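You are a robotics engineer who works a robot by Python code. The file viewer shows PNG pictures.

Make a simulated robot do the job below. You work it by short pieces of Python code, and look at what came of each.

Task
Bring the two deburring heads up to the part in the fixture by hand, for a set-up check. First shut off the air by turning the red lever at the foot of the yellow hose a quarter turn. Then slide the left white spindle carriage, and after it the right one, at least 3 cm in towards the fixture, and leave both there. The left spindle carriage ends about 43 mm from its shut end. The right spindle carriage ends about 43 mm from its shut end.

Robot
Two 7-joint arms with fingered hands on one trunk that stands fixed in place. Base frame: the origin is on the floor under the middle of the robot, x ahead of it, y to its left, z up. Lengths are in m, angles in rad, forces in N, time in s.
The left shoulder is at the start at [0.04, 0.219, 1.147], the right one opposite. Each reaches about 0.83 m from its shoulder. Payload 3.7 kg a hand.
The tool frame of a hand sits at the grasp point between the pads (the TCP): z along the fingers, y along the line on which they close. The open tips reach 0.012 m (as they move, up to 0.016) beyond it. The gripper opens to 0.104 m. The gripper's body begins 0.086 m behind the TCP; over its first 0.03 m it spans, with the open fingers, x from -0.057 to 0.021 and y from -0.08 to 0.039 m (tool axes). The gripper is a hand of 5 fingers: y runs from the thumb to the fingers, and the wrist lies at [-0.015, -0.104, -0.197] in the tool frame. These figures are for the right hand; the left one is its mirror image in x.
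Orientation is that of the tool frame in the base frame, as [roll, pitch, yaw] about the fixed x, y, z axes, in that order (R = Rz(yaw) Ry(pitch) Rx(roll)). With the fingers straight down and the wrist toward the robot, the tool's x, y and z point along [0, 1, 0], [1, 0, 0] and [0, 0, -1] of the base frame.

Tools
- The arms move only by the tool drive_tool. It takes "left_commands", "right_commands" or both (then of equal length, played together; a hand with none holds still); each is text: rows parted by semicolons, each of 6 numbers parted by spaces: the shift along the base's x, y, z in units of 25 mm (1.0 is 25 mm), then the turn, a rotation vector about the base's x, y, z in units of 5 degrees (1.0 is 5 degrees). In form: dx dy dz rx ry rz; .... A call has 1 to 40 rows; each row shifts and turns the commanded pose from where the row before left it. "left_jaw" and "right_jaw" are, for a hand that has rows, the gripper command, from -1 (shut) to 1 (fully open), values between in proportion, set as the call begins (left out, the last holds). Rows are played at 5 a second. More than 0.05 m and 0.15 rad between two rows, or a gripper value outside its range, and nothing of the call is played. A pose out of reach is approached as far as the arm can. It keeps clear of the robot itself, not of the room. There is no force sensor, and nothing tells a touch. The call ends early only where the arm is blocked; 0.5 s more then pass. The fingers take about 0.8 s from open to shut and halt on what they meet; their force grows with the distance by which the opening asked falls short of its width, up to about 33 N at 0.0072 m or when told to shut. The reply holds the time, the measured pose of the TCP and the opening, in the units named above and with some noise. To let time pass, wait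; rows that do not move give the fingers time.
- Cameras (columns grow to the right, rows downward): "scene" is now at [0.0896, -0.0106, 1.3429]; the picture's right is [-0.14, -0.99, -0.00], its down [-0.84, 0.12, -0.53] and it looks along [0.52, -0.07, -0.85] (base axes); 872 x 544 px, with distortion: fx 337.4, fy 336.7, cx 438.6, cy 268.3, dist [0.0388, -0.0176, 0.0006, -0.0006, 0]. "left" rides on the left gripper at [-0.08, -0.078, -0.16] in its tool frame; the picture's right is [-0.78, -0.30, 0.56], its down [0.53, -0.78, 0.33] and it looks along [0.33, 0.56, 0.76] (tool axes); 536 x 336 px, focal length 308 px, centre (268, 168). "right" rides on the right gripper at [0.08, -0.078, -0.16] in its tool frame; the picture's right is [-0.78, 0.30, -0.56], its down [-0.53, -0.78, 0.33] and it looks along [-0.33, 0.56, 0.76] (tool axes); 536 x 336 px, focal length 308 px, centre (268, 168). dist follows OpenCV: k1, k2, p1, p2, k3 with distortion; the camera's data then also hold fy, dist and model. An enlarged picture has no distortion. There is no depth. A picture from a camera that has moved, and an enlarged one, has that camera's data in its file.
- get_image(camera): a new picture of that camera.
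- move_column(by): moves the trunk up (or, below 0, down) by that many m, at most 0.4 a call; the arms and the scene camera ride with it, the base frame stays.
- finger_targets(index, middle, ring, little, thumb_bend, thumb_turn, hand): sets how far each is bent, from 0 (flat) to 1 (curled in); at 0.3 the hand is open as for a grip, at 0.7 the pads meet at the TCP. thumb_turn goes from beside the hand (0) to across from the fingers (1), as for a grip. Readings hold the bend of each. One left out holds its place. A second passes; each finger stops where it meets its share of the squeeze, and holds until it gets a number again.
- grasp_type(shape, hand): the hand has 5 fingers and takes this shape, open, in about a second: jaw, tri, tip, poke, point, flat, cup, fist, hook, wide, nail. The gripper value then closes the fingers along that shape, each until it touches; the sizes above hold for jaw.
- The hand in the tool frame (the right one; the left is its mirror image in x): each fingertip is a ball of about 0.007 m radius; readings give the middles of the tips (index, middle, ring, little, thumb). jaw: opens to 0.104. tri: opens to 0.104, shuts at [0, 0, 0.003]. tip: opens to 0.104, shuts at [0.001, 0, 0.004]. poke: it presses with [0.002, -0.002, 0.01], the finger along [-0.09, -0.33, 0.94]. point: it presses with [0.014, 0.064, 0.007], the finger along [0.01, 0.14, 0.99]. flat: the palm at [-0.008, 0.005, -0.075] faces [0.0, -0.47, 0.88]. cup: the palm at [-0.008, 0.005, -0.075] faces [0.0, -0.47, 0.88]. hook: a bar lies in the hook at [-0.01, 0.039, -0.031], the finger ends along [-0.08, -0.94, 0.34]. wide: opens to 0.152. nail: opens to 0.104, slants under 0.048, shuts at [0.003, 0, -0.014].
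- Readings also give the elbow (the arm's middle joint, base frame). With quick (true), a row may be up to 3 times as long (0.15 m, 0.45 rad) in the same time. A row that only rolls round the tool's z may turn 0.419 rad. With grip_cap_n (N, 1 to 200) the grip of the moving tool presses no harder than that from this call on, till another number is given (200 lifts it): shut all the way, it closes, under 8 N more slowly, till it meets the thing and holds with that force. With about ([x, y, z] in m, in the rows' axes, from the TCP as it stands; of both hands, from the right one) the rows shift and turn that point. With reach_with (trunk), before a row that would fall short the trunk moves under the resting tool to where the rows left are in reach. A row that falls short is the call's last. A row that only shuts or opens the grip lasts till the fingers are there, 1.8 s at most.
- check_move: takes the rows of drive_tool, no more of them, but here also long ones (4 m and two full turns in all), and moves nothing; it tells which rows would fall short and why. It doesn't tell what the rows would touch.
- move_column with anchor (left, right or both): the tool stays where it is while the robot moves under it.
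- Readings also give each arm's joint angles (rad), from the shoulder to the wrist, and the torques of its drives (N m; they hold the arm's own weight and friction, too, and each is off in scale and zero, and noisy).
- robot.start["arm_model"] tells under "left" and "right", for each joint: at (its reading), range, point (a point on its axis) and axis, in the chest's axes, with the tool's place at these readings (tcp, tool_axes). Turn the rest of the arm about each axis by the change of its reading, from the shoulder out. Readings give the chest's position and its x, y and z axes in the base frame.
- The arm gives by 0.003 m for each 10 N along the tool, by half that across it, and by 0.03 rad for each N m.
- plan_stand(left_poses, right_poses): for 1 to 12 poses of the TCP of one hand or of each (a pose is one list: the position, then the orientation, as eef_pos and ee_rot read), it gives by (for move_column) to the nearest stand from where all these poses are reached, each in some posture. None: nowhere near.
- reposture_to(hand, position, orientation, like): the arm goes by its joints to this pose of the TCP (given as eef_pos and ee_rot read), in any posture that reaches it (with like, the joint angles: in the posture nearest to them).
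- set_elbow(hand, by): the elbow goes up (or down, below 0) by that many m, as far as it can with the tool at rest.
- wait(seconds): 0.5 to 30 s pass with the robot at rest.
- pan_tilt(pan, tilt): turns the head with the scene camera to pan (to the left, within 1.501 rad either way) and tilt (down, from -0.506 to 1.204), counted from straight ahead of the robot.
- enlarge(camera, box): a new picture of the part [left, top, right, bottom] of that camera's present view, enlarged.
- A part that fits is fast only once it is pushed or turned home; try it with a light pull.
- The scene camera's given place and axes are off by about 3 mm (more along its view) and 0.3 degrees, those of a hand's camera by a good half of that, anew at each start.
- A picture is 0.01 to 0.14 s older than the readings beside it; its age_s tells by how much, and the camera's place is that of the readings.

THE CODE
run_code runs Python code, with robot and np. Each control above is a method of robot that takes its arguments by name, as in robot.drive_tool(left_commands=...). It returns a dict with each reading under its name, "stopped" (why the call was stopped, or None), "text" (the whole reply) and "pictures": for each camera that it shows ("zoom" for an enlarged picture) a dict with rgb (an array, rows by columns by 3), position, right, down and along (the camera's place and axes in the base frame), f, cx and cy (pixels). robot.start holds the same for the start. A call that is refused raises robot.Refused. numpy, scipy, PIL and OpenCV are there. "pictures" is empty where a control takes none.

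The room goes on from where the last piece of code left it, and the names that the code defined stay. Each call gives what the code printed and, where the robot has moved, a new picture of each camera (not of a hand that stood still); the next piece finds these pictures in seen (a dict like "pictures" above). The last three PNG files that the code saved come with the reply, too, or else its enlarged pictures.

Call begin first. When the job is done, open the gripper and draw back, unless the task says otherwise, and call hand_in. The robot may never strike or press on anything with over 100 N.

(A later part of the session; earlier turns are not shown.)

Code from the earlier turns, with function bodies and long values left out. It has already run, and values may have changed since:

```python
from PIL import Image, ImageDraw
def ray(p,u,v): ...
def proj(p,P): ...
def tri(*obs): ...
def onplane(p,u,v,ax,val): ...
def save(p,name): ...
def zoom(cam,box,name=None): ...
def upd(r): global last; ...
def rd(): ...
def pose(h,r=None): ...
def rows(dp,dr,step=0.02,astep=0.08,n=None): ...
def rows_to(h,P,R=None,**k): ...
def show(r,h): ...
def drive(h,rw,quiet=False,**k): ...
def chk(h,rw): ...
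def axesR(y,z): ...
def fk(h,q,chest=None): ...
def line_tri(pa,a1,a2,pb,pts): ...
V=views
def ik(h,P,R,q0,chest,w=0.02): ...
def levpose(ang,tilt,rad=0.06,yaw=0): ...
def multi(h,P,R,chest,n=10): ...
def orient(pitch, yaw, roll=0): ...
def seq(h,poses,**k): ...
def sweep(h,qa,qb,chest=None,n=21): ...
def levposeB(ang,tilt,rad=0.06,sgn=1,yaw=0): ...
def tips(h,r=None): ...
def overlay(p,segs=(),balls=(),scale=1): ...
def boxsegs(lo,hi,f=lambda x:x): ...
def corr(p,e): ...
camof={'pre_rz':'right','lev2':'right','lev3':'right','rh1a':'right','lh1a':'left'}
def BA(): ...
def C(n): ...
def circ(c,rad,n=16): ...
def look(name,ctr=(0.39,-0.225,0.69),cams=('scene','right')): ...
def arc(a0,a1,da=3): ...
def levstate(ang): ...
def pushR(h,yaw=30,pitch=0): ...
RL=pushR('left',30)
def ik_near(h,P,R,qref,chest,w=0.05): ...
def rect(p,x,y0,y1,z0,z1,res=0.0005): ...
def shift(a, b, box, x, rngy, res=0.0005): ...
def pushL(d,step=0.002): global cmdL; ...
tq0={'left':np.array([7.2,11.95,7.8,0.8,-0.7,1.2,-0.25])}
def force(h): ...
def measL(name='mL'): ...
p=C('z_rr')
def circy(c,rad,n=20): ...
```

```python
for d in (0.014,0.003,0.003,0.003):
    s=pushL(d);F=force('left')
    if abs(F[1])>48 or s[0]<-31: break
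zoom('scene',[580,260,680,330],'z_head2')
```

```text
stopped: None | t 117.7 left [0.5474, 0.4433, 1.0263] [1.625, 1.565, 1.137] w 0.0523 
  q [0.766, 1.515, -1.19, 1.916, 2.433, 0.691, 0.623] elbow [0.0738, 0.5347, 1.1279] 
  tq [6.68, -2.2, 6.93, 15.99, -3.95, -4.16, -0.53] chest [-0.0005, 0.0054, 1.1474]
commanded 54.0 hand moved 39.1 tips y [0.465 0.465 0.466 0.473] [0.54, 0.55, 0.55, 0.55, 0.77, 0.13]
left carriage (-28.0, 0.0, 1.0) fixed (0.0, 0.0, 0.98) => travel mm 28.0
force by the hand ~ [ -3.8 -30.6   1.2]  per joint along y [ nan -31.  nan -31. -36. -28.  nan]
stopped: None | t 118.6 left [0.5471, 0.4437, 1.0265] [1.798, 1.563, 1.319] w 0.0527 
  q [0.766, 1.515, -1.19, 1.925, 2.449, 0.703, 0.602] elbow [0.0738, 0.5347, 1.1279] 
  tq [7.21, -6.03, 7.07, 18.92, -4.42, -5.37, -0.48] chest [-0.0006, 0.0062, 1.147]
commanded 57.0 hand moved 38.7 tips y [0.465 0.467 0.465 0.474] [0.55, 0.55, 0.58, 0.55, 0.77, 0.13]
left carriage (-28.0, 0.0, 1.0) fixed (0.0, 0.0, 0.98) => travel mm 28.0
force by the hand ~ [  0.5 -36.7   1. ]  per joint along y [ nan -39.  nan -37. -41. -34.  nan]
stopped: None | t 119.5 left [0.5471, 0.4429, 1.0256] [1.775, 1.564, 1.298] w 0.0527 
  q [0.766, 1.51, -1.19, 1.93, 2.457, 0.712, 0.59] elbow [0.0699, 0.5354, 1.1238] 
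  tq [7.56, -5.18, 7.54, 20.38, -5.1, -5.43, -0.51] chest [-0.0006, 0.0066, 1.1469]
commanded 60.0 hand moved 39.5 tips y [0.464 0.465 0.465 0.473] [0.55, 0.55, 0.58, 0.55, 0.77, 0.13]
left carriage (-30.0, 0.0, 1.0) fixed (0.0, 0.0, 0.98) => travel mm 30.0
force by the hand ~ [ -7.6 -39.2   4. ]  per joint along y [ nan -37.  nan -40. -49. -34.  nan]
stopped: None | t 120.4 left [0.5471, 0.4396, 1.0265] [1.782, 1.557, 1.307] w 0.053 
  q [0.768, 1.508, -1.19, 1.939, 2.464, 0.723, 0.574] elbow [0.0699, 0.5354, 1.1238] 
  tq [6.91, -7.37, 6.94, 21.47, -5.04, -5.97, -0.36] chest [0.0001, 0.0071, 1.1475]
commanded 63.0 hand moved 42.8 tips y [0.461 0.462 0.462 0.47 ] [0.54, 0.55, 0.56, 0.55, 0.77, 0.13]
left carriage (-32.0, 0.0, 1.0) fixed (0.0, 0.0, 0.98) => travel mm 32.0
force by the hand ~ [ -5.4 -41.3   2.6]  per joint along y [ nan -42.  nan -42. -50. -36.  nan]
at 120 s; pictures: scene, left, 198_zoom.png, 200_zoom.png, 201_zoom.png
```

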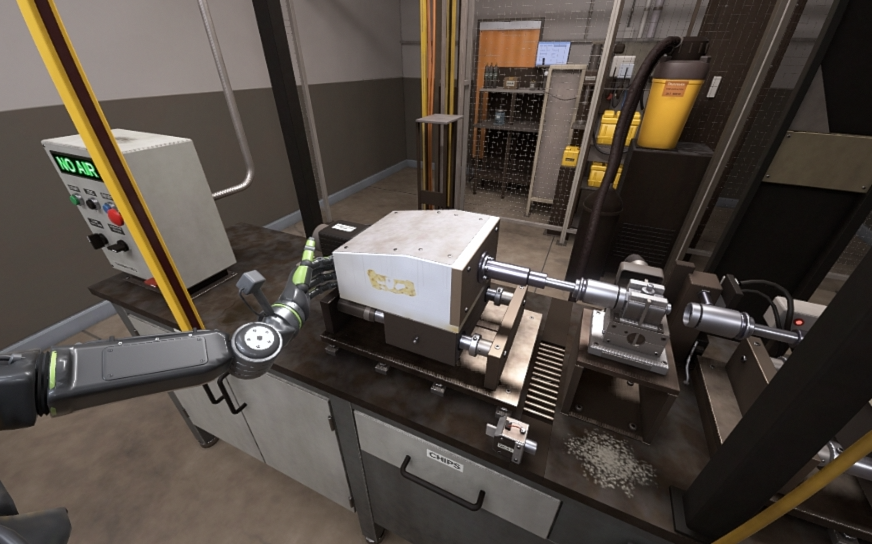

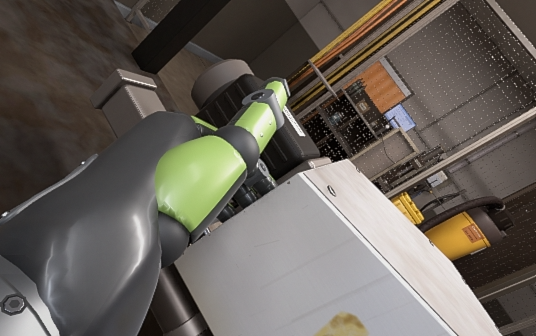

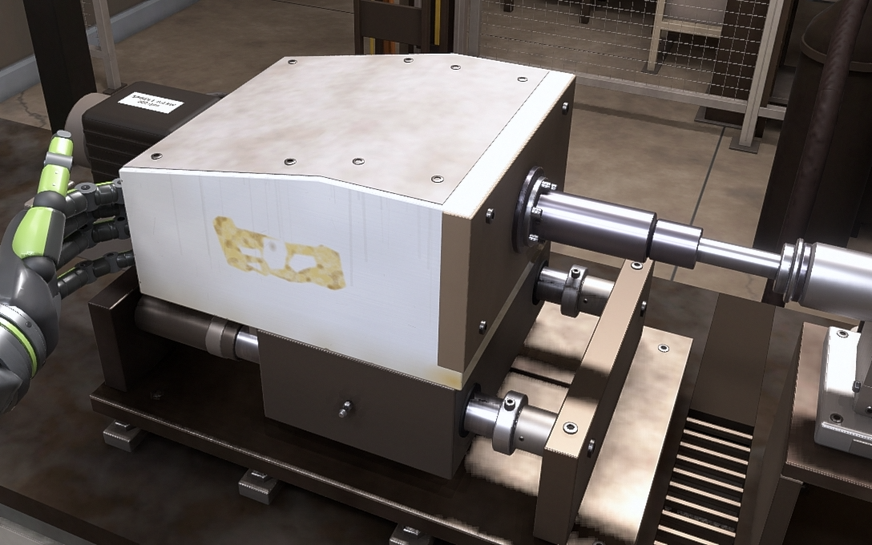

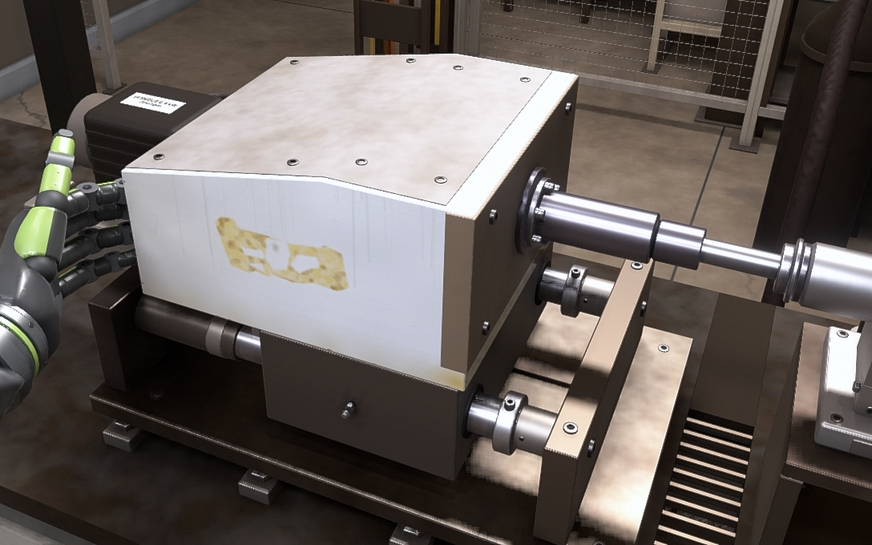

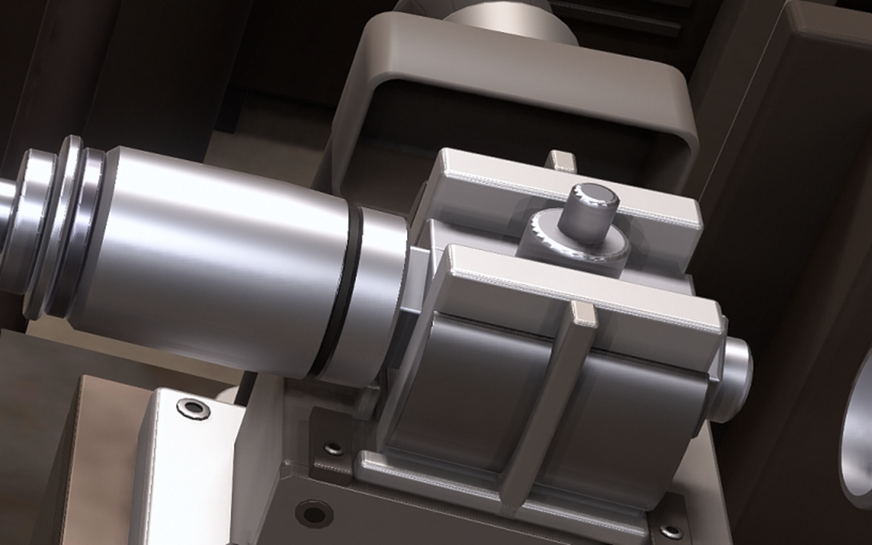

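```python
trav=32
for i in range(6):
    d=min(0.004,(43-trav)/1000)
    if d<0.0008: break
    s=pushL(d);F=force('left');trav=-s[0]
    if abs(F[1])>58: break
```

```text
stopped: None | t 121.3 left [0.5471, 0.4387, 1.028] [1.778, 1.553, 1.307] w 0.0533 
  q [0.77, 1.504, -1.189, 1.948, 2.477, 0.733, 0.557] elbow [0.0732, 0.5343, 1.122] 
  tq [5.86, -9.06, 5.75, 22.28, -4.7, -7.21, -0.35] chest [-0.0004, 0.0071, 1.1476]
commanded 67.0 hand moved 43.7 tips y [0.461 0.461 0.461 0.469] [0.54, 0.54, 0.55, 0.55, 0.77, 0.13]
left carriage (-33.5, 0.0, 1.0) fixed (0.0, 0.0, 0.97) => travel mm 33.5
force by the hand ~ [ -2.5 -43.6  -0.6]  per joint along y [ nan -46.  nan -44. -47. -42.  nan]
stopped: None | t 122.2 left [0.5457, 0.4346, 1.0267] [2.015, 1.562, 1.545] w 0.0521 
  q [0.768, 1.499, -1.189, 1.957, 2.491, 0.745, 0.548] elbow [0.0778, 0.5342, 1.123] 
  tq [7.93, -8.85, 7.15, 23.49, -5.6, -7.16, -0.63] chest [-0.0009, 0.0059, 1.1461]
commanded 71.0 hand moved 47.8 tips y [0.457 0.459 0.459 0.465] [0.53, 0.53, 0.57, 0.55, 0.77, 0.13]
left carriage (-35.0, 0.0, 1.0) fixed (0.0, 0.0, 0.97) => travel mm 35.0
force by the hand ~ [ -5.1 -46.1   3.5]  per joint along y [ nan -46.  nan -46. -56. -41.  nan]
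stopped: None | t 123.1 left [0.5463, 0.4327, 1.0247] [2.012, 1.556, 1.549] w 0.0518 
  q [0.768, 1.494, -1.19, 1.965, 2.501, 0.757, 0.525] elbow [0.0744, 0.5345, 1.1244] 
  tq [8.22, -10.84, 7.71, 25.17, -6.22, -7.35, -0.52] chest [0.0004, 0.0079, 1.1469]
commanded 75.0 hand moved 49.7 tips y [0.456 0.457 0.457 0.463] [0.53, 0.54, 0.55, 0.55, 0.77, 0.13]
left carriage (-38.0, 0.0, 1.0) fixed (0.0, 0.0, 0.96) => travel mm 38.0
force by the hand ~ [ -6.1 -49.3   5.5]  per joint along y [ nan -50.  nan -50. -64. -42.  nan]
stopped: None | t 124.0 left [0.5459, 0.4296, 1.0291] [1.876, 1.547, 1.415] w 0.0529 
  q [0.771, 1.491, -1.187, 1.974, 2.508, 0.771, 0.504] elbow [0.078, 0.5344, 1.1209] 
  tq [6.39, -11.92, 6.17, 26.52, -5.39, -8.55, -0.29] chest [-0.0003, 0.0063, 1.1456]
commanded 79.0 hand moved 52.8 tips y [0.452 0.454 0.453 0.46 ] [0.53, 0.53, 0.55, 0.55, 0.77, 0.13]
left carriage (-40.5, 0.0, 1.0) fixed (0.0, 0.0, 0.96) => travel mm 40.5
force by the hand ~ [ -6.3 -51.4   1.4]  per joint along y [ nan -52.  nan -53. -55. -47.  nan]
stopped: None | t 124.9 left [0.5463, 0.4282, 1.0272] [1.821, 1.55, 1.358] w 0.0531 
  q [0.771, 1.489, -1.187, 1.979, 2.515, 0.778, 0.499] elbow [0.078, 0.5344, 1.1209] 
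  tq [6.52, -14.16, 5.98, 27.41, -5.64, -9.12, -0.35] chest [0.0001, 0.0068, 1.1456]
commanded 81.5 hand moved 54.2 tips y [0.451 0.453 0.453 0.459] [0.53, 0.53, 0.56, 0.55, 0.77, 0.13]
left carriage (-41.5, 0.0, 1.0) fixed (0.0, 0.0, 0.96) => travel mm 41.5
force by the hand ~ [ -3. -54.   1.]  per joint along y [ nan -57.  nan -55. -59. -50.  nan]
stopped: None | t 125.6 left [0.5462, 0.4276, 1.0236] [1.961, 1.553, 1.5] w 0.052 
  q [0.77, 1.485, -1.189, 1.979, 2.517, 0.782, 0.497] elbow [0.0757, 0.5358, 1.1174] 
  tq [9.49, -13.48, 8.05, 28.73, -6.81, -8.57, -0.53] chest [0.0002, 0.0081, 1.1463]
commanded 83.0 hand moved 54.8 tips y [0.451 0.453 0.451 0.458] [0.53, 0.53, 0.57, 0.55, 0.77, 0.13]
left carriage (-42.0, 0.0, 1.0) fixed (0.5, 0.0, 0.96) => travel mm 42.5
force by the hand ~ [ -7.5 -55.8   7.4]  per joint along y [ nan -55.  nan -58. -73. -47.  nan]
at 126 s; pictures: scene, left, 210_zoom.png, 212_zoom.png, 214_zoom.png
```

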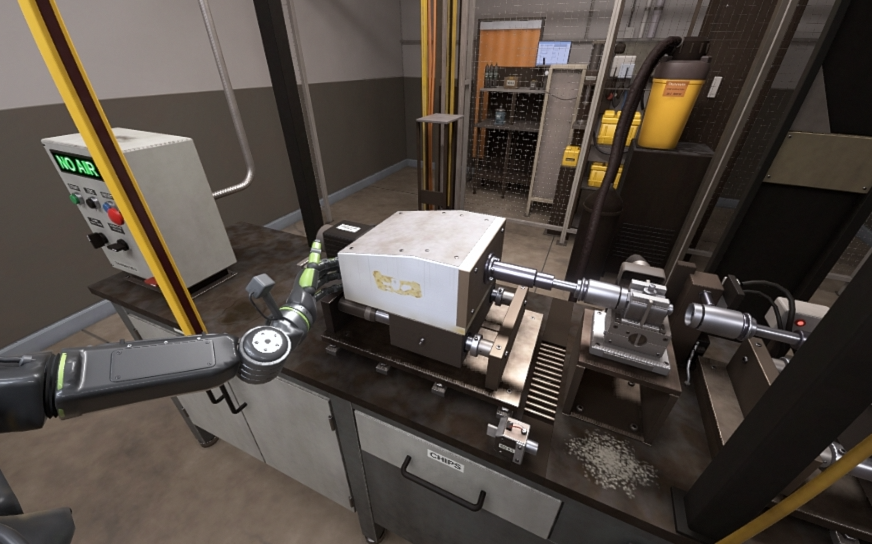

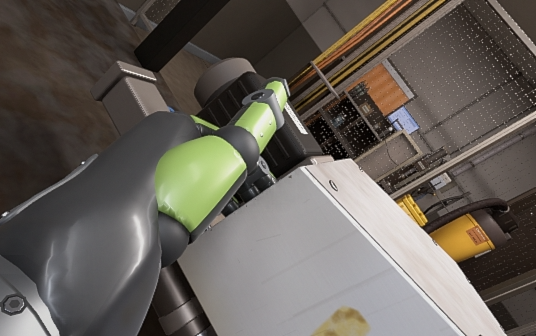

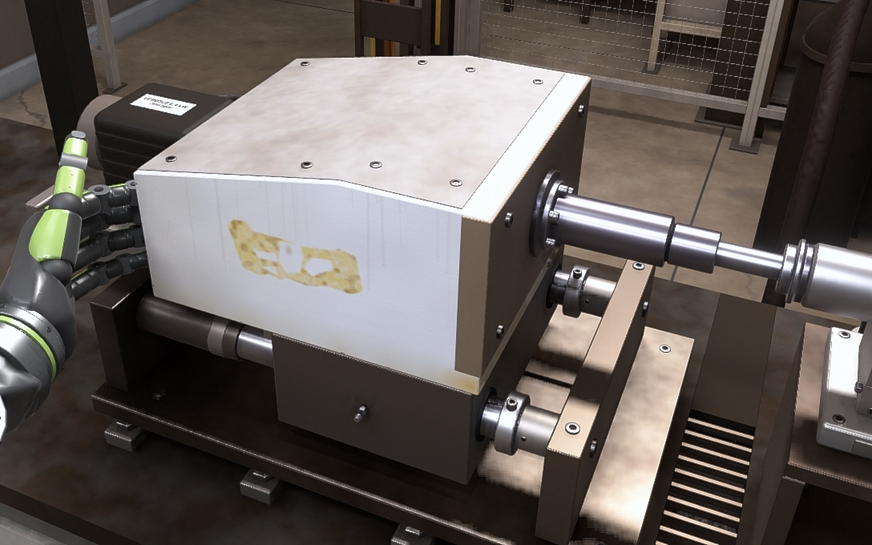

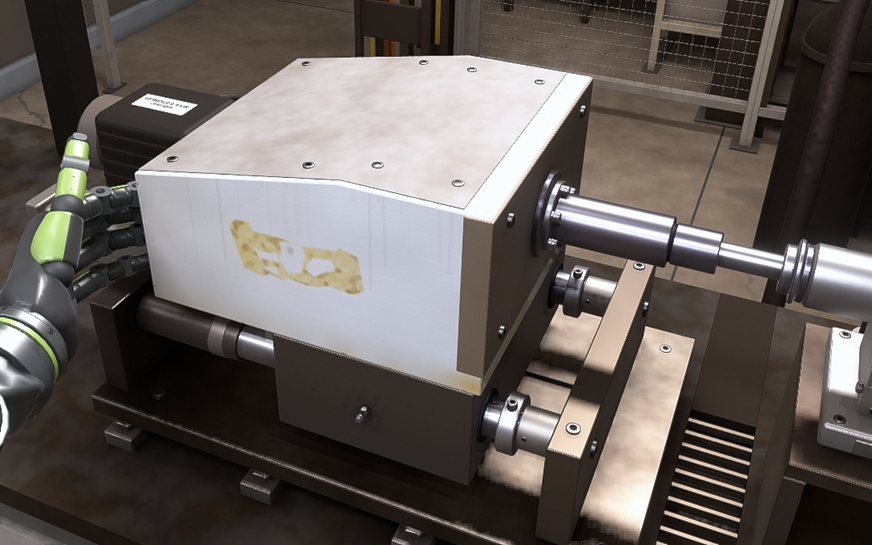

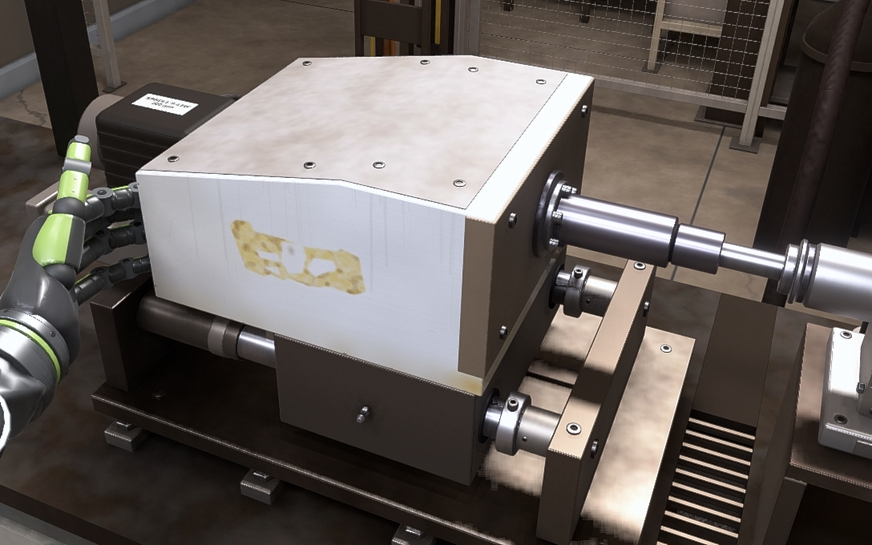

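```python
s=pushL(-0.040,step=0.002);F=force('left')
r=upd(robot.wait(seconds=3));s=measL()
```

```text
stopped: None | t 129.9 left [0.5488, 0.4399, 1.0261] [-2.93, 1.568, 2.836] w 0.0569 
  q [0.75, 1.515, -1.176, 1.894, 2.393, 0.648, 0.672] elbow [0.071, 0.5348, 1.1275] 
  tq [7.34, 9.02, 7.78, 2.76, -1.47, 0.18, -0.23] chest [-0.0007, 0.0001, 1.1464]
commanded 43.0 hand moved 42.5 tips y [0.45  0.46  0.461 0.469] [0.65, 0.56, 0.57, 0.55, 0.77, 0.13]
left carriage (-42.5, 0.0, 1.0) fixed (0.0, 0.0, 0.98) => travel mm 42.5
force by the hand ~ [ 2.6 -5.4 -0. ]  per joint along y [nan -6. nan -4. -8. -5. nan]
left carriage (-42.0, 0.0, 1.0) fixed (0.0, 0.0, 0.98) => travel mm 42.0
at 133 s; pictures: scene, right, left, 217_zoom.png, 219_zoom.png
```

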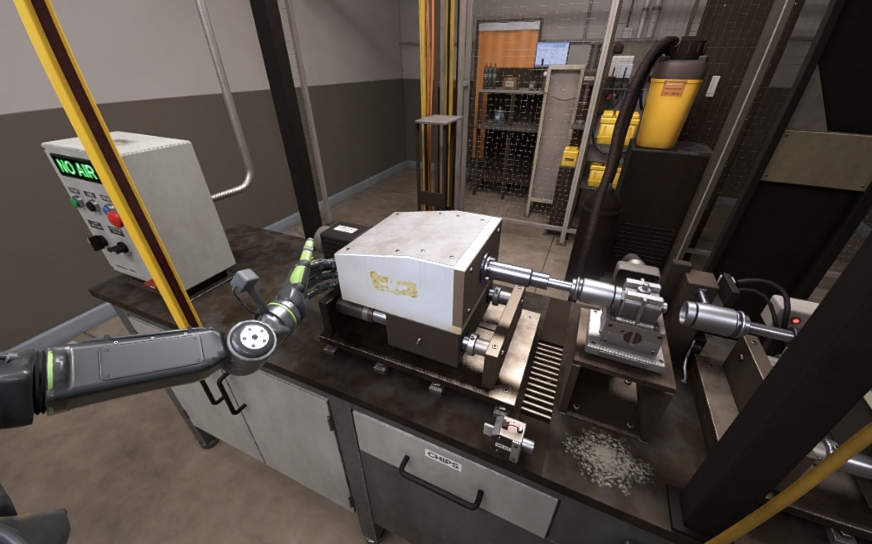

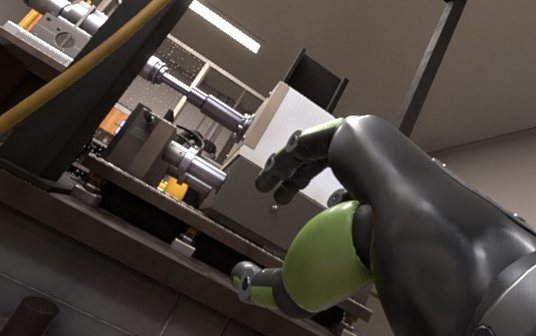

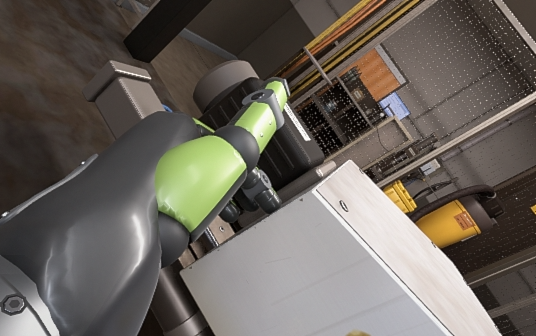

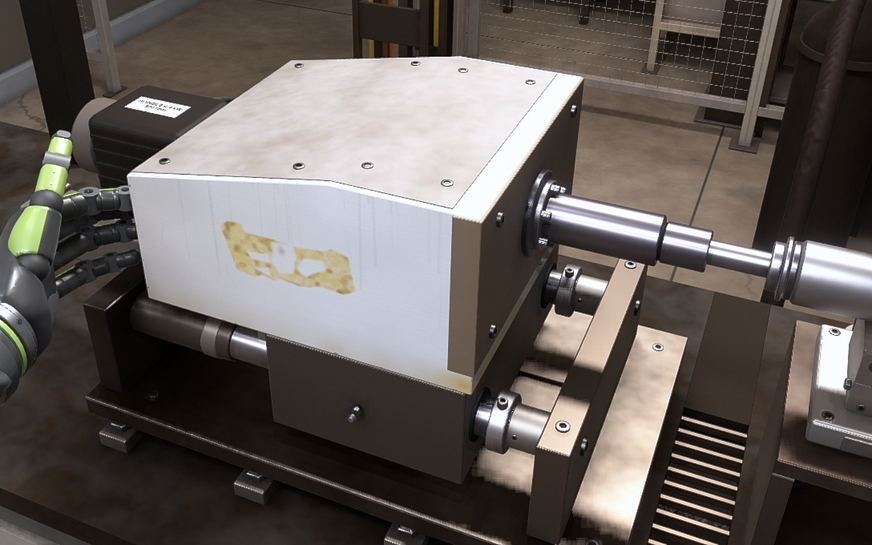

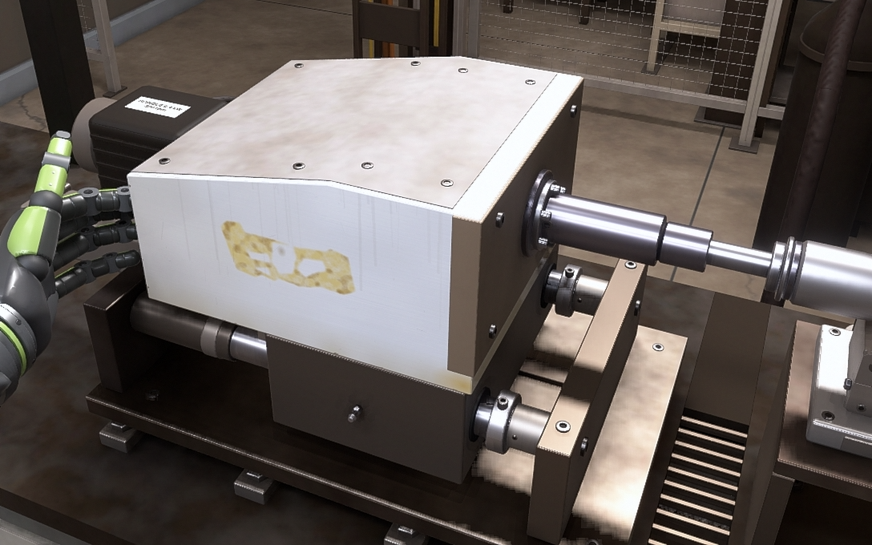

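```python
r=drive('left',rows([0,0.045,0],[0,0,0],step=0.008));print(tips('left'))
s=measL()
r=drive('left',rows_to('left',[0.42,0.50,1.06],RL,step=0.02))
r=upd(robot.wait(seconds=15));s=measL()
```

```text
stopped: None | t 134.4 left [0.5487, 0.4852, 1.0258] [-2.83, 1.564, 2.933] w 0.0582 
  q [0.73, 1.553, -1.168, 1.775, 2.215, 0.552, 0.897] elbow [0.062, 0.5337, 1.1367] 
  tq [7.59, 12.5, 7.98, 0.61, -0.62, 1.1, -0.26] chest [-0.001, -0.0002, 1.1464]
[[0.555 0.494 1.03 ]
 [0.564 0.505 1.014]
 [0.561 0.506 0.998]
 [0.551 0.515 0.977]
 [0.537 0.547 1.075]]
left carriage (-40.5, 0.0, 1.0) fixed (0.0, 0.0, 0.98) => travel mm 40.5
stopped: None | t 136.4 left [0.4169, 0.4984, 1.0601] [-0.909, 1.566, -1.433] w 0.0582 
  q [0.75, 1.979, -1.424, 2.08, 1.936, 0.724, 1.276] elbow [-0.0302, 0.5171, 1.2292] 
  tq [2.53, 11.01, 6.85, -0.49, -0.53, 1.33, -0.2] chest [-0.0005, -0.0004, 1.1497]
left carriage (-40.5, 0.0, 1.0) fixed (0.0, 0.0, 0.97) => travel mm 40.5
at 151 s; pictures: scene, left, 222_zoom.png, 225_zoom.png
```

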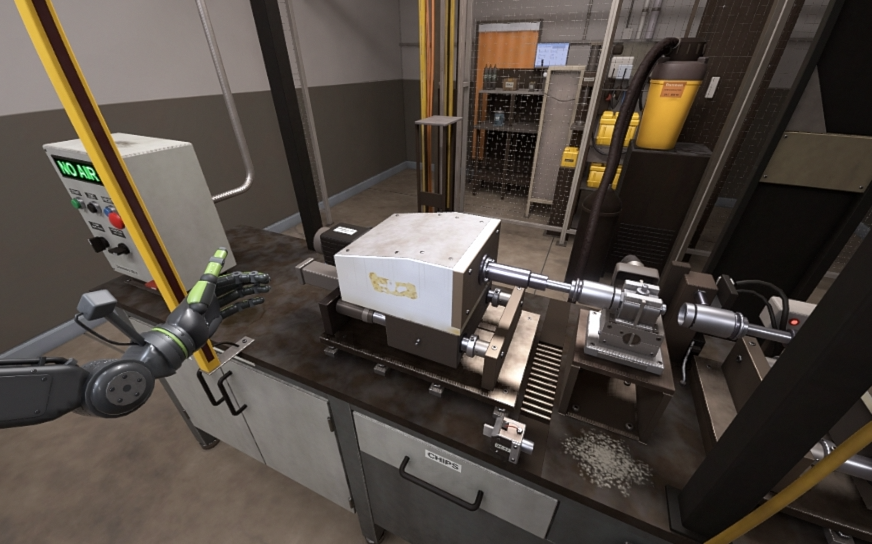

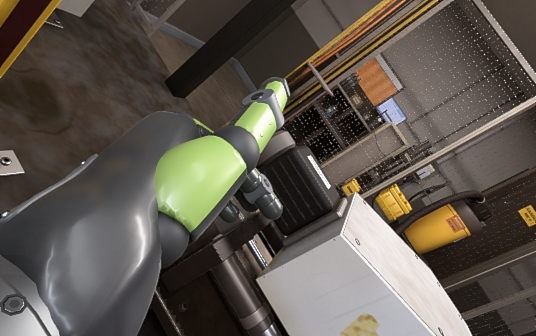

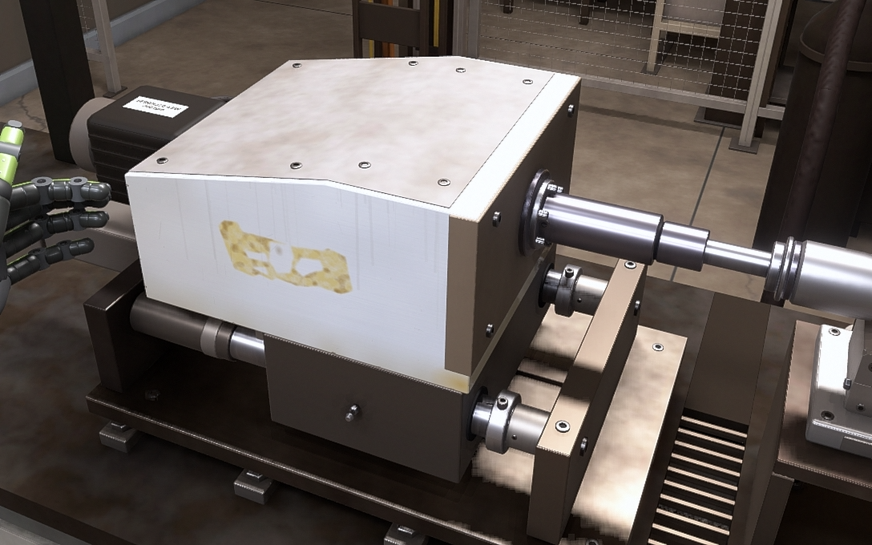

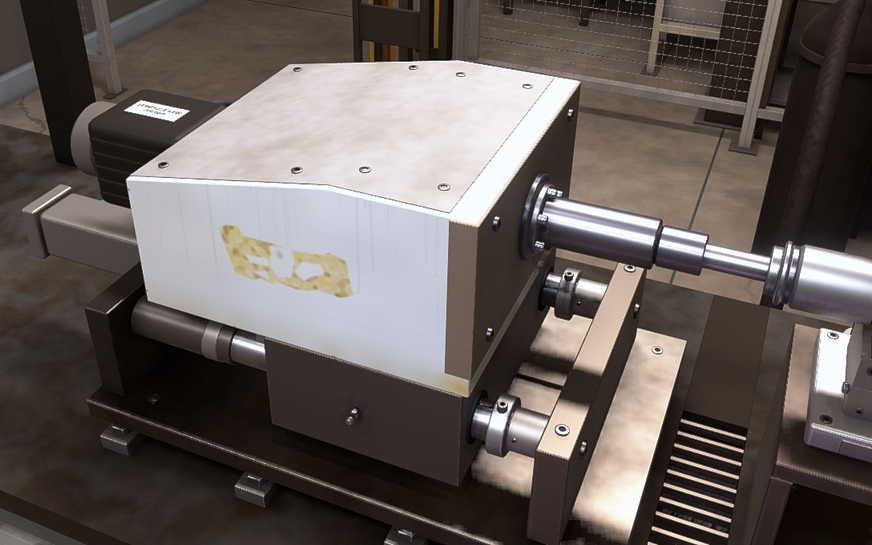

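```python
robot.pan_tilt(pan=-0.75,tilt=0.55)
r=upd(robot.grasp_type(shape='hook',hand='right'));r=rd()
r=upd(robot.finger_targets(hand='right',index=0.58,middle=0.56,ring=0.58,little=0.55));r=rd()
print(r['right_fingertips'],r['right_bend']);show(r,'right')
RR=pushR('right',30)
rwr=seq('right',[([0.36,-0.60,1.0],RR),([0.45,-0.71,1.06],RR)],step=0.025,astep=0.08);print(len(rwr))
chk('right',seq('right',[([0.36,-0.60,1.0],RR),([0.45,-0.71,1.06],RR),([0.547,-0.67,1.025],RR),([0.547,-0.56,1.025],RR)],step=0.04,astep=0.12))
```

```text
[[0.0065, 0.0175, -0.008], [-0.0114, 0.02, -0.003], [-0.0267, 0.0155, -0.007], [-0.0458, 0.0078, -0.0238], [0.0502, 0.0493, -0.0425]] [0.71, 0.64, 0.68, 0.73, 0.74, 0.13]
stopped: None | t 157.0 right [0.2905, -0.4208, 0.8596] [1.922, 0.0, 1.744] w 0.0479 
  q [-0.157, 1.52, -1.293, 1.799, 1.347, 1.691, -0.255] elbow [0.0391, -0.5355, 1.1157] 
  tq [1.71, 15.16, 2.43, 1.22, -0.23, 1.02, 0.1] chest [-0.0006, -0.0004, 1.1497]
27
every row is in reach
right fingertips at the last pose, as now bent (base frame): [[0.549, -0.579, 1.032], [0.555, -0.578, 1.014], [0.549, -0.577, 0.998], [0.53, -0.579, 0.98], [0.535, -0.623, 1.075]]
at 157 s; pictures: scene
```

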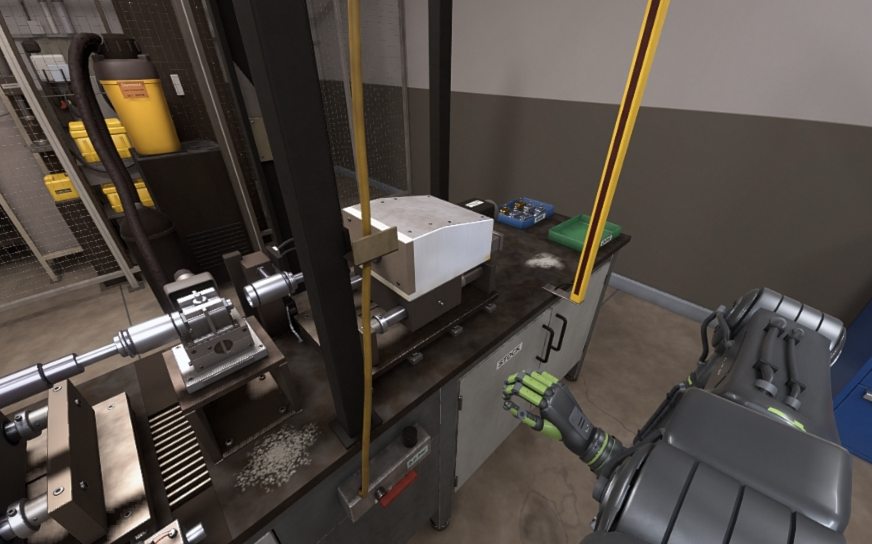

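```python
r=drive('right',rwr);print(r['right_fingertips'],r['right_bend'])
robot.pan_tilt(pan=-0.8,tilt=0.5)
V['Rref_full']=robot.get_image(camera='scene')['pictures']['scene']
zoom('scene',[310,185,550,385],'Rref')
V['r7']=robot.get_image(camera='right')['pictures']['right'];camof['r7']='right'
zoom('right',[40,136,360,336],'r7z');camof['r7z']='right'
```

```text
stopped: None | t 163.5 right [0.4506, -0.7099, 1.0614] [0.262, -1.569, -2.88] w 0.0529 
  q [-0.213, 1.815, -0.712, 1.091, 1.395, 0.892, 2.295] elbow [0.067, -0.5271, 1.2015] 
  tq [5.04, 21.39, 5.01, -4.13, 0.64, 0.87, -0.12] chest [0.0001, -0.0012, 1.1446]
[[0.0054, 0.0242, 0.0039], [-0.011, 0.0237, 0.0037], [-0.0285, 0.0244, -0.0004], [-0.0484, 0.0274, -0.0135], [0.0502, 0.0493, -0.0425]] [0.57, 0.56, 0.57, 0.56, 0.74, 0.13]
at 165 s; pictures: scene, right, 237_zoom.png, 239_zoom.png
```

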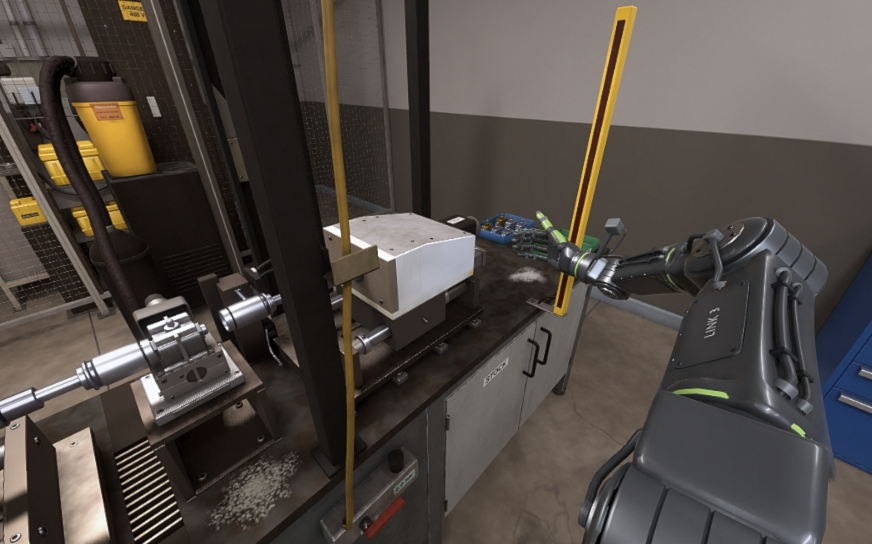

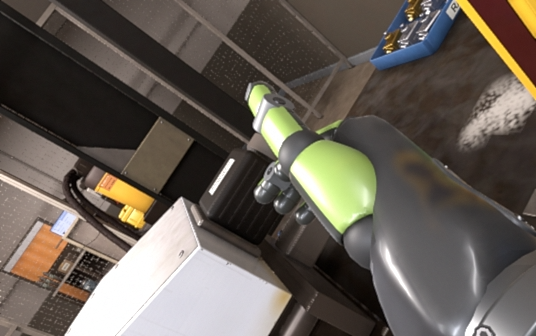

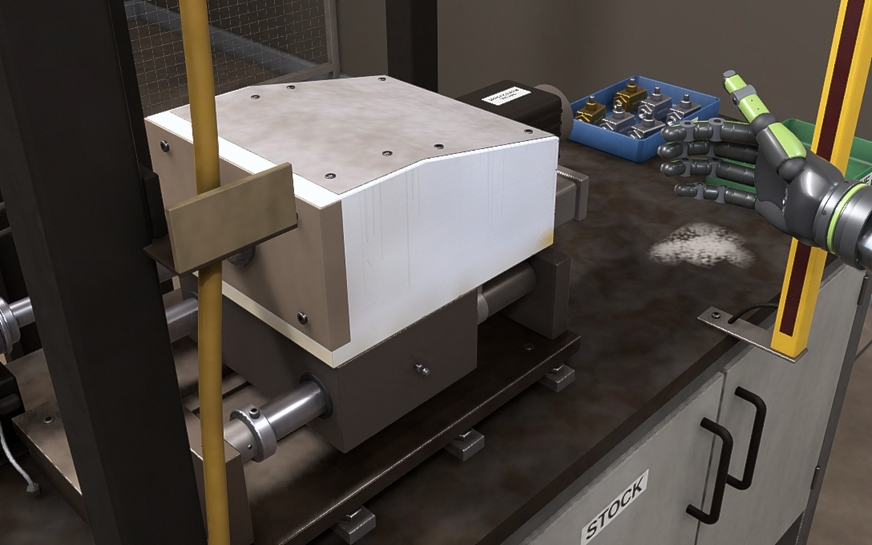

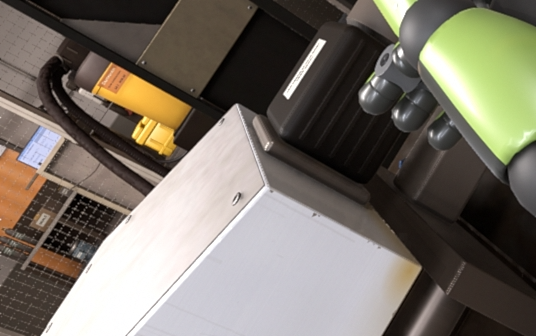

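```python
a=tri((C('R2a'),648,157),(C('R5a'),666,144),(C('r7z'),266,187),(C('Rref'),559,138));print('rear top',a)
b=tri((C('R2a'),610,285),(C('R5a'),657,311),(C('r7z'),421,267),(C('Rref'),553,243));print('rear bot',b)
XR=0.535
RBOX=(-0.405,-0.52,1.085,0.90)
print('since the start',shift(C('R2a'),C('Rref'),RBOX,XR,(-0.01,0.07)))
Image.fromarray(rect(C('Rref'),XR,-0.28,-0.72,1.12,0.80)).save('a.png')
yface=(a[0][1]+b[0][1])/2
off=tips('right')[:3].mean(0)-pose('right')[0];print(yface,off)
Pp=np.array([0.565-off[0],yface-0.007-0.012-off[1],1.025]);print(Pp)
r=drive('right',seq('right',[([0.50,-0.685,1.025],RR),(Pp,RR)],step=0.015));print(tips('right'))
```

```text
rear top (array([ 0.534, -0.661,  1.064]), [0.0008, 0.0008, 0.0013, 0.001])
rear bot (array([ 0.534, -0.661,  0.957]), [0.0003, 0.001, 0.0013, 0.0004])
since the start (0.0, 0.0, 1.0)
-0.661 [ 0.014 -0.02  -0.011]
[ 0.551 -0.66   1.025]
stopped: None | t 166.9 right [0.5512, -0.6599, 1.0239] [1.148, -1.569, 2.521] w 0.0529 
  q [0.29, 1.339, -0.421, 1.021, 0.435, 0.396, 2.541] elbow [0.083, -0.5247, 1.0757] 
  tq [6.57, 20.01, 7.38, 1.02, 0.42, 0.56, -0.14] chest [0.0014, -0.0001, 1.1466]
[[ 0.567 -0.679  1.029]
 [ 0.566 -0.679  1.013]
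 [ 0.563 -0.681  0.995]
 [ 0.553 -0.69   0.976]
 [ 0.539 -0.724  1.074]]
at 167 s; pictures: scene, right, a.png
```

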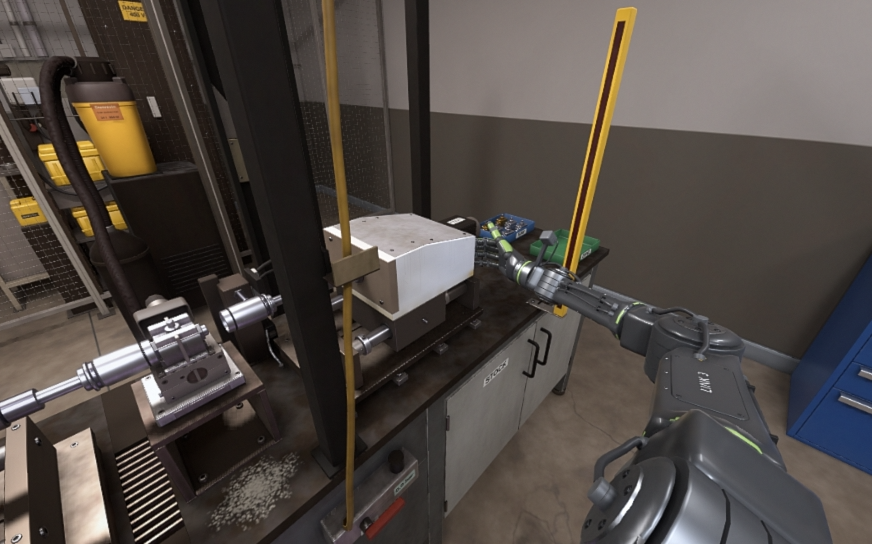

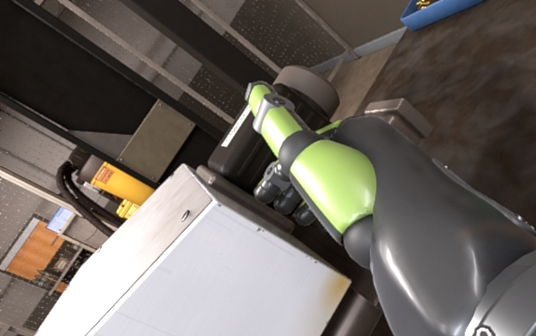

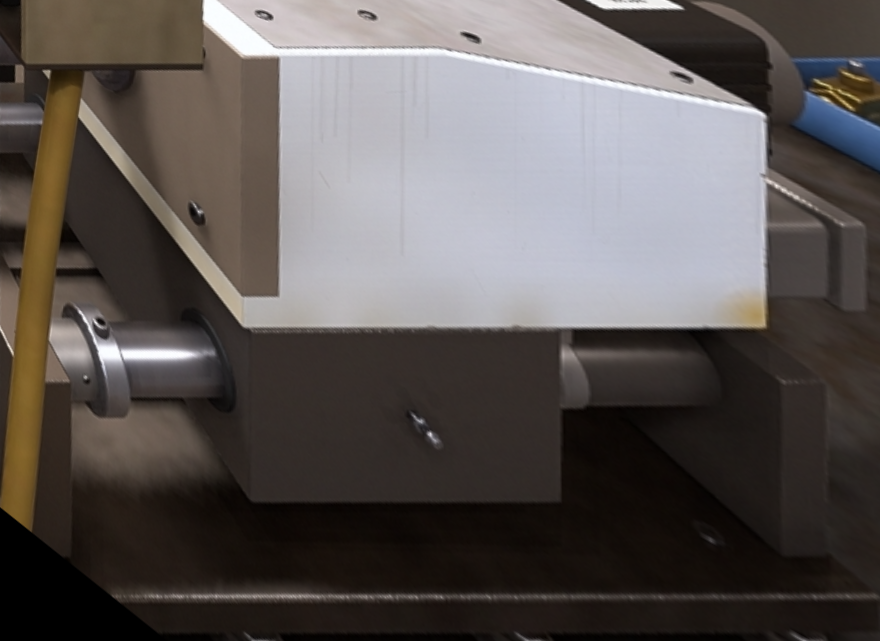

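```python
RBOX=(-0.404,-0.50,1.07,0.94)
def measR(name='mR'):
    zoom('scene',[310,185,550,385],name)
    s=shift(C('Rref'),C(name),RBOX,XR,(-0.01,0.07))
    f=shift(C('Rref'),C(name),(-0.655,-0.73,0.915,0.80),0.525,(-0.01,0.01))
    print('right carriage',s,'fixed',f,'=> travel mm',round(s[0]-f[0],1));return s[0]-f[0]
r=drive('right',rows([0,0.005,0],[0,0,0],step=0.002))
tq0['right']=np.array(r['right_joint torques']);yR0=r['right_eef_pos'][1];cmdR=0
def pushR_(d,step=0.002):
    global cmdR
    r=drive('right',rows([0,d,0],[0,0,0],step=step));cmdR+=d
    print('commanded',round(cmdR*1000,1),'hand moved',round((r['right_eef_pos'][1]-yR0)*1000,1),'tips y',tips('right')[:4,1],r['right_bend'])
    return measR(),force('right')
for d in (0.014,0.008,0.008):
    s,F=pushR_(d)
    if abs(F[1])>38: break
```

```text
stopped: None | t 167.8 right [0.5508, -0.6556, 1.0237] [-2.548, -1.57, -0.07] w 0.0529 
  q [0.244, 1.344, -0.38, 1.054, 0.468, 0.379, 2.506] elbow [0.078, -0.5256, 1.0755] 
  tq [6.68, 20.27, 7.36, 0.73, 0.38, 0.65, -0.11] chest [0.0014, 0.0, 1.1466]
stopped: None | t 169.7 right [0.551, -0.6471, 1.0245] [-0.384, -1.57, -2.24] w 0.0529 
  q [0.14, 1.344, -0.276, 1.127, 0.539, 0.328, 2.424] elbow [0.0727, -0.5255, 1.0763] 
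  tq [5.65, 17.02, 6.23, 5.08, -0.29, 1.91, -0.37] chest [-0.0001, -0.0029, 1.1473]
commanded 14.0 hand moved 8.5 tips y [-0.667 -0.667 -0.669 -0.678] [0.56, 0.56, 0.57, 0.56, 0.74, 0.13]
right carriage (0.0, 0.0, 1.0) fixed (0.0, 0.0, 0.93) => travel mm 0.0
force by the hand ~ [ 2.8  8.6 -2.1]  per joint along y [nan 16. 10.  9. 13.  7. nan]
stopped: None | t 171.0 right [0.5501, -0.6441, 1.0228] [-0.947, -1.57, -1.69] w 0.0515 
  q [0.073, 1.337, -0.199, 1.168, 0.576, 0.291, 2.37] elbow [0.0646, -0.526, 1.0752] 
  tq [6.04, 15.49, 5.65, 10.18, -0.76, 3.43, -0.45] chest [-0.0008, -0.0042, 1.149]
commanded 22.0 hand moved 11.5 tips y [-0.665 -0.666 -0.666 -0.675] [0.54, 0.54, 0.57, 0.56, 0.74, 0.13]
right carriage (0.0, 0.0, 1.0) fixed (0.0, 0.0, 0.94) => travel mm 0.0
force by the hand ~ [ 6.6 17.6 -2.1]  per joint along y [nan 27. 14. 19. nan 16. nan]
stopped: None | t 172.3 right [0.5489, -0.6361, 1.0232] [2.695, -1.563, 0.95] w 0.051 
  q [0.005, 1.328, -0.119, 1.215, 0.602, 0.258, 2.321] elbow [0.0604, -0.5273, 1.0667] 
  tq [6.71, 15.65, 4.71, 10.27, -0.85, 3.53, -0.27] chest [-0.0013, -0.004, 1.1491]
commanded 30.0 hand moved 19.5 tips y [-0.658 -0.659 -0.658 -0.667] [0.53, 0.53, 0.55, 0.56, 0.74, 0.13]
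right carriage (7.5, 0.0, 1.0) fixed (0.0, 0.0, 0.94) => travel mm 7.5
force by the hand ~ [ 7.6 18.7 -2.4]  per joint along y [nan 33. 21. 19. nan 17. nan]
at 172 s; pictures: scene, right, 245_zoom.png, 247_zoom.png, 249_zoom.png
```

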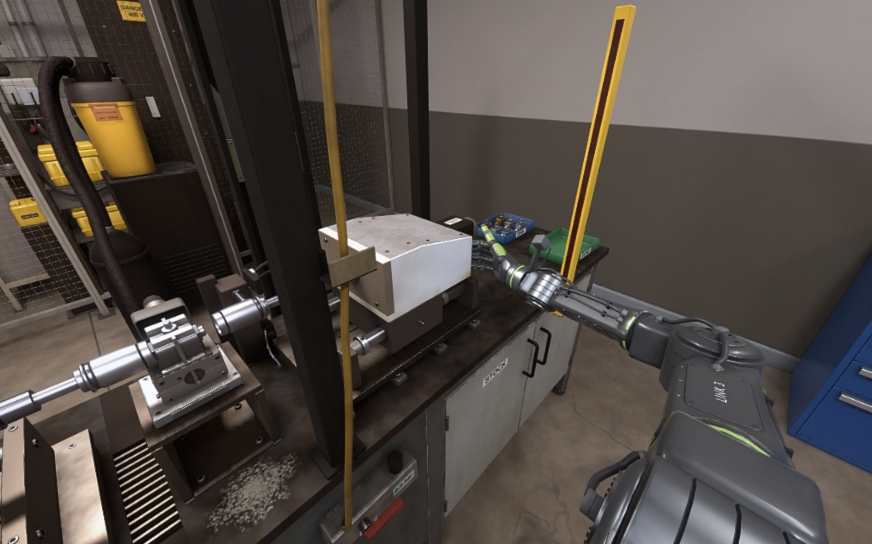

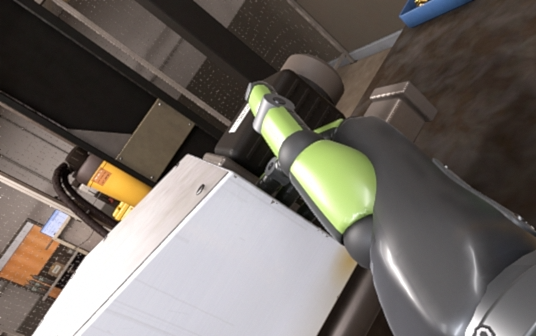

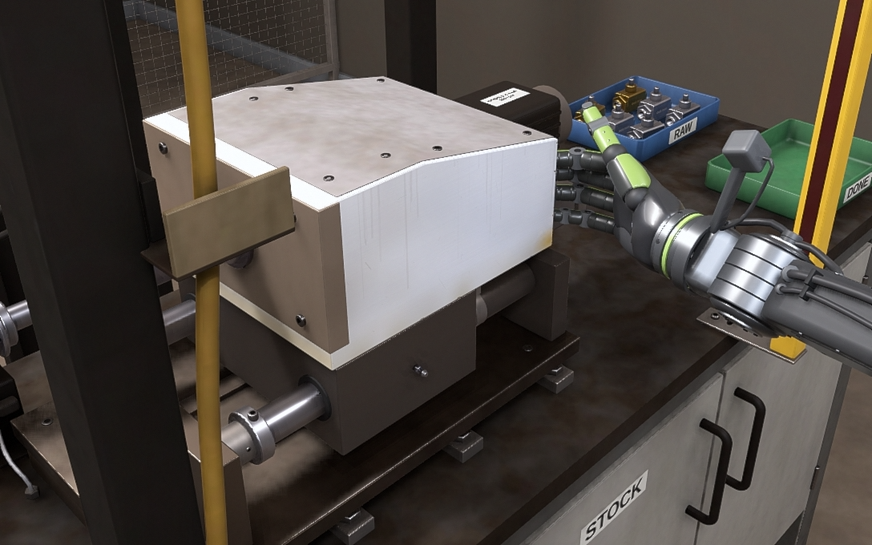

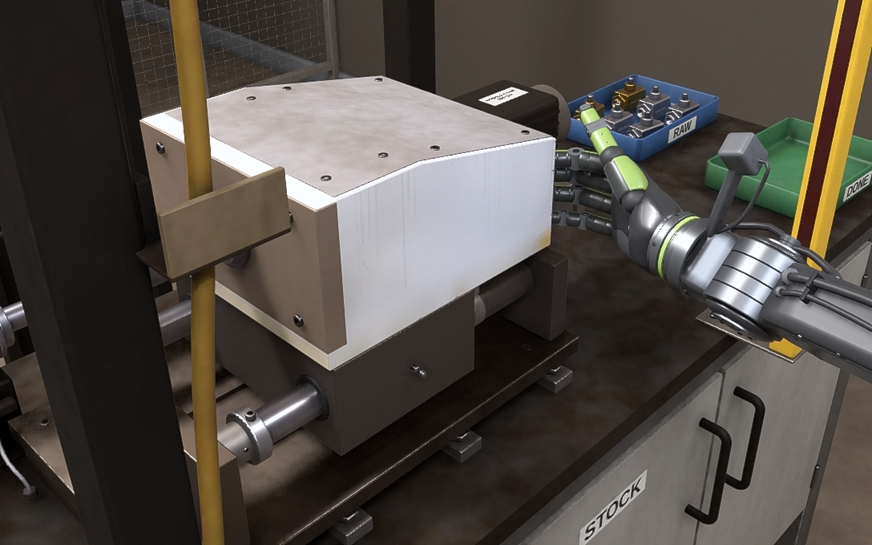

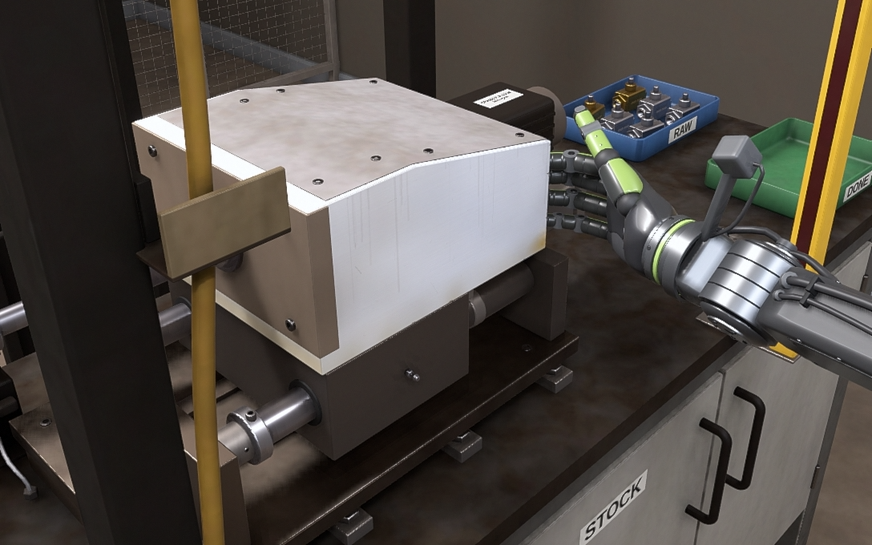

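```python
for d in (0.012,0.010,0.006):
    s,F=pushR_(d)
    if abs(F[1])>42: break
zoom('scene',[120,280,290,390],'z_headR')
```

```text
stopped: None | t 173.9 right [0.547, -0.6246, 1.0228] [2.915, -1.564, 0.728] w 0.0506 
  q [-0.063, 1.306, -0.028, 1.274, 0.618, 0.209, 2.274] elbow [0.0541, -0.5223, 1.0611] 
  tq [6.27, 16.69, 5.29, 11.42, -0.62, 3.45, -0.21] chest [-0.0008, -0.0035, 1.148]
commanded 42.0 hand moved 31.0 tips y [-0.648 -0.648 -0.648 -0.655] [0.52, 0.52, 0.54, 0.56, 0.74, 0.13]
right carriage (17.5, 0.0, 1.0) fixed (0.5, 0.5, 0.83) => travel mm 17.0
force by the hand ~ [ 5.7 19.8 -1.7]  per joint along y [nan 34. 15. 22. nan 18. nan]
stopped: None | t 175.4 right [0.5477, -0.6146, 1.0233] [2.915, -1.564, 0.728] w 0.0503 
  q [-0.101, 1.281, 0.035, 1.319, 0.62, 0.171, 2.243] elbow [0.0497, -0.5227, 1.0592] 
  tq [6.86, 16.78, 4.72, 11.28, -0.57, 3.54, -0.17] chest [-0.0007, -0.0034, 1.1481]
commanded 52.0 hand moved 41.0 tips y [-0.641 -0.64  -0.638 -0.645] [0.51, 0.51, 0.54, 0.56, 0.74, 0.13]
right carriage (27.0, 0.0, 1.0) fixed (0.0, 0.0, 0.94) => travel mm 27.0
force by the hand ~ [ 4.2 20.5 -1.3]  per joint along y [nan 42. 17. 21. nan 19. nan]
stopped: None | t 176.3 right [0.5478, -0.6103, 1.0238] [2.695, -1.563, 0.948] w 0.0503 
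  q [-0.119, 1.264, 0.066, 1.344, 0.616, 0.15, 2.225] elbow [0.0486, -0.525, 1.0527] 
  tq [6.37, 16.92, 4.07, 11.01, -0.54, 3.29, -0.14] chest [-0.0017, -0.0036, 1.1484]
commanded 58.0 hand moved 45.3 tips y [-0.636 -0.636 -0.635 -0.641] [0.5, 0.5, 0.53, 0.56, 0.74, 0.13]
right carriage (32.0, 0.0, 1.0) fixed (0.0, 0.0, 0.93) => travel mm 32.0
force by the hand ~ [ 3.3 20.2 -1.9]  per joint along y [nan 46. 20. 21. nan 18. nan]
at 176 s; pictures: scene, right, 254_zoom.png, 256_zoom.png, 257_zoom.png
```

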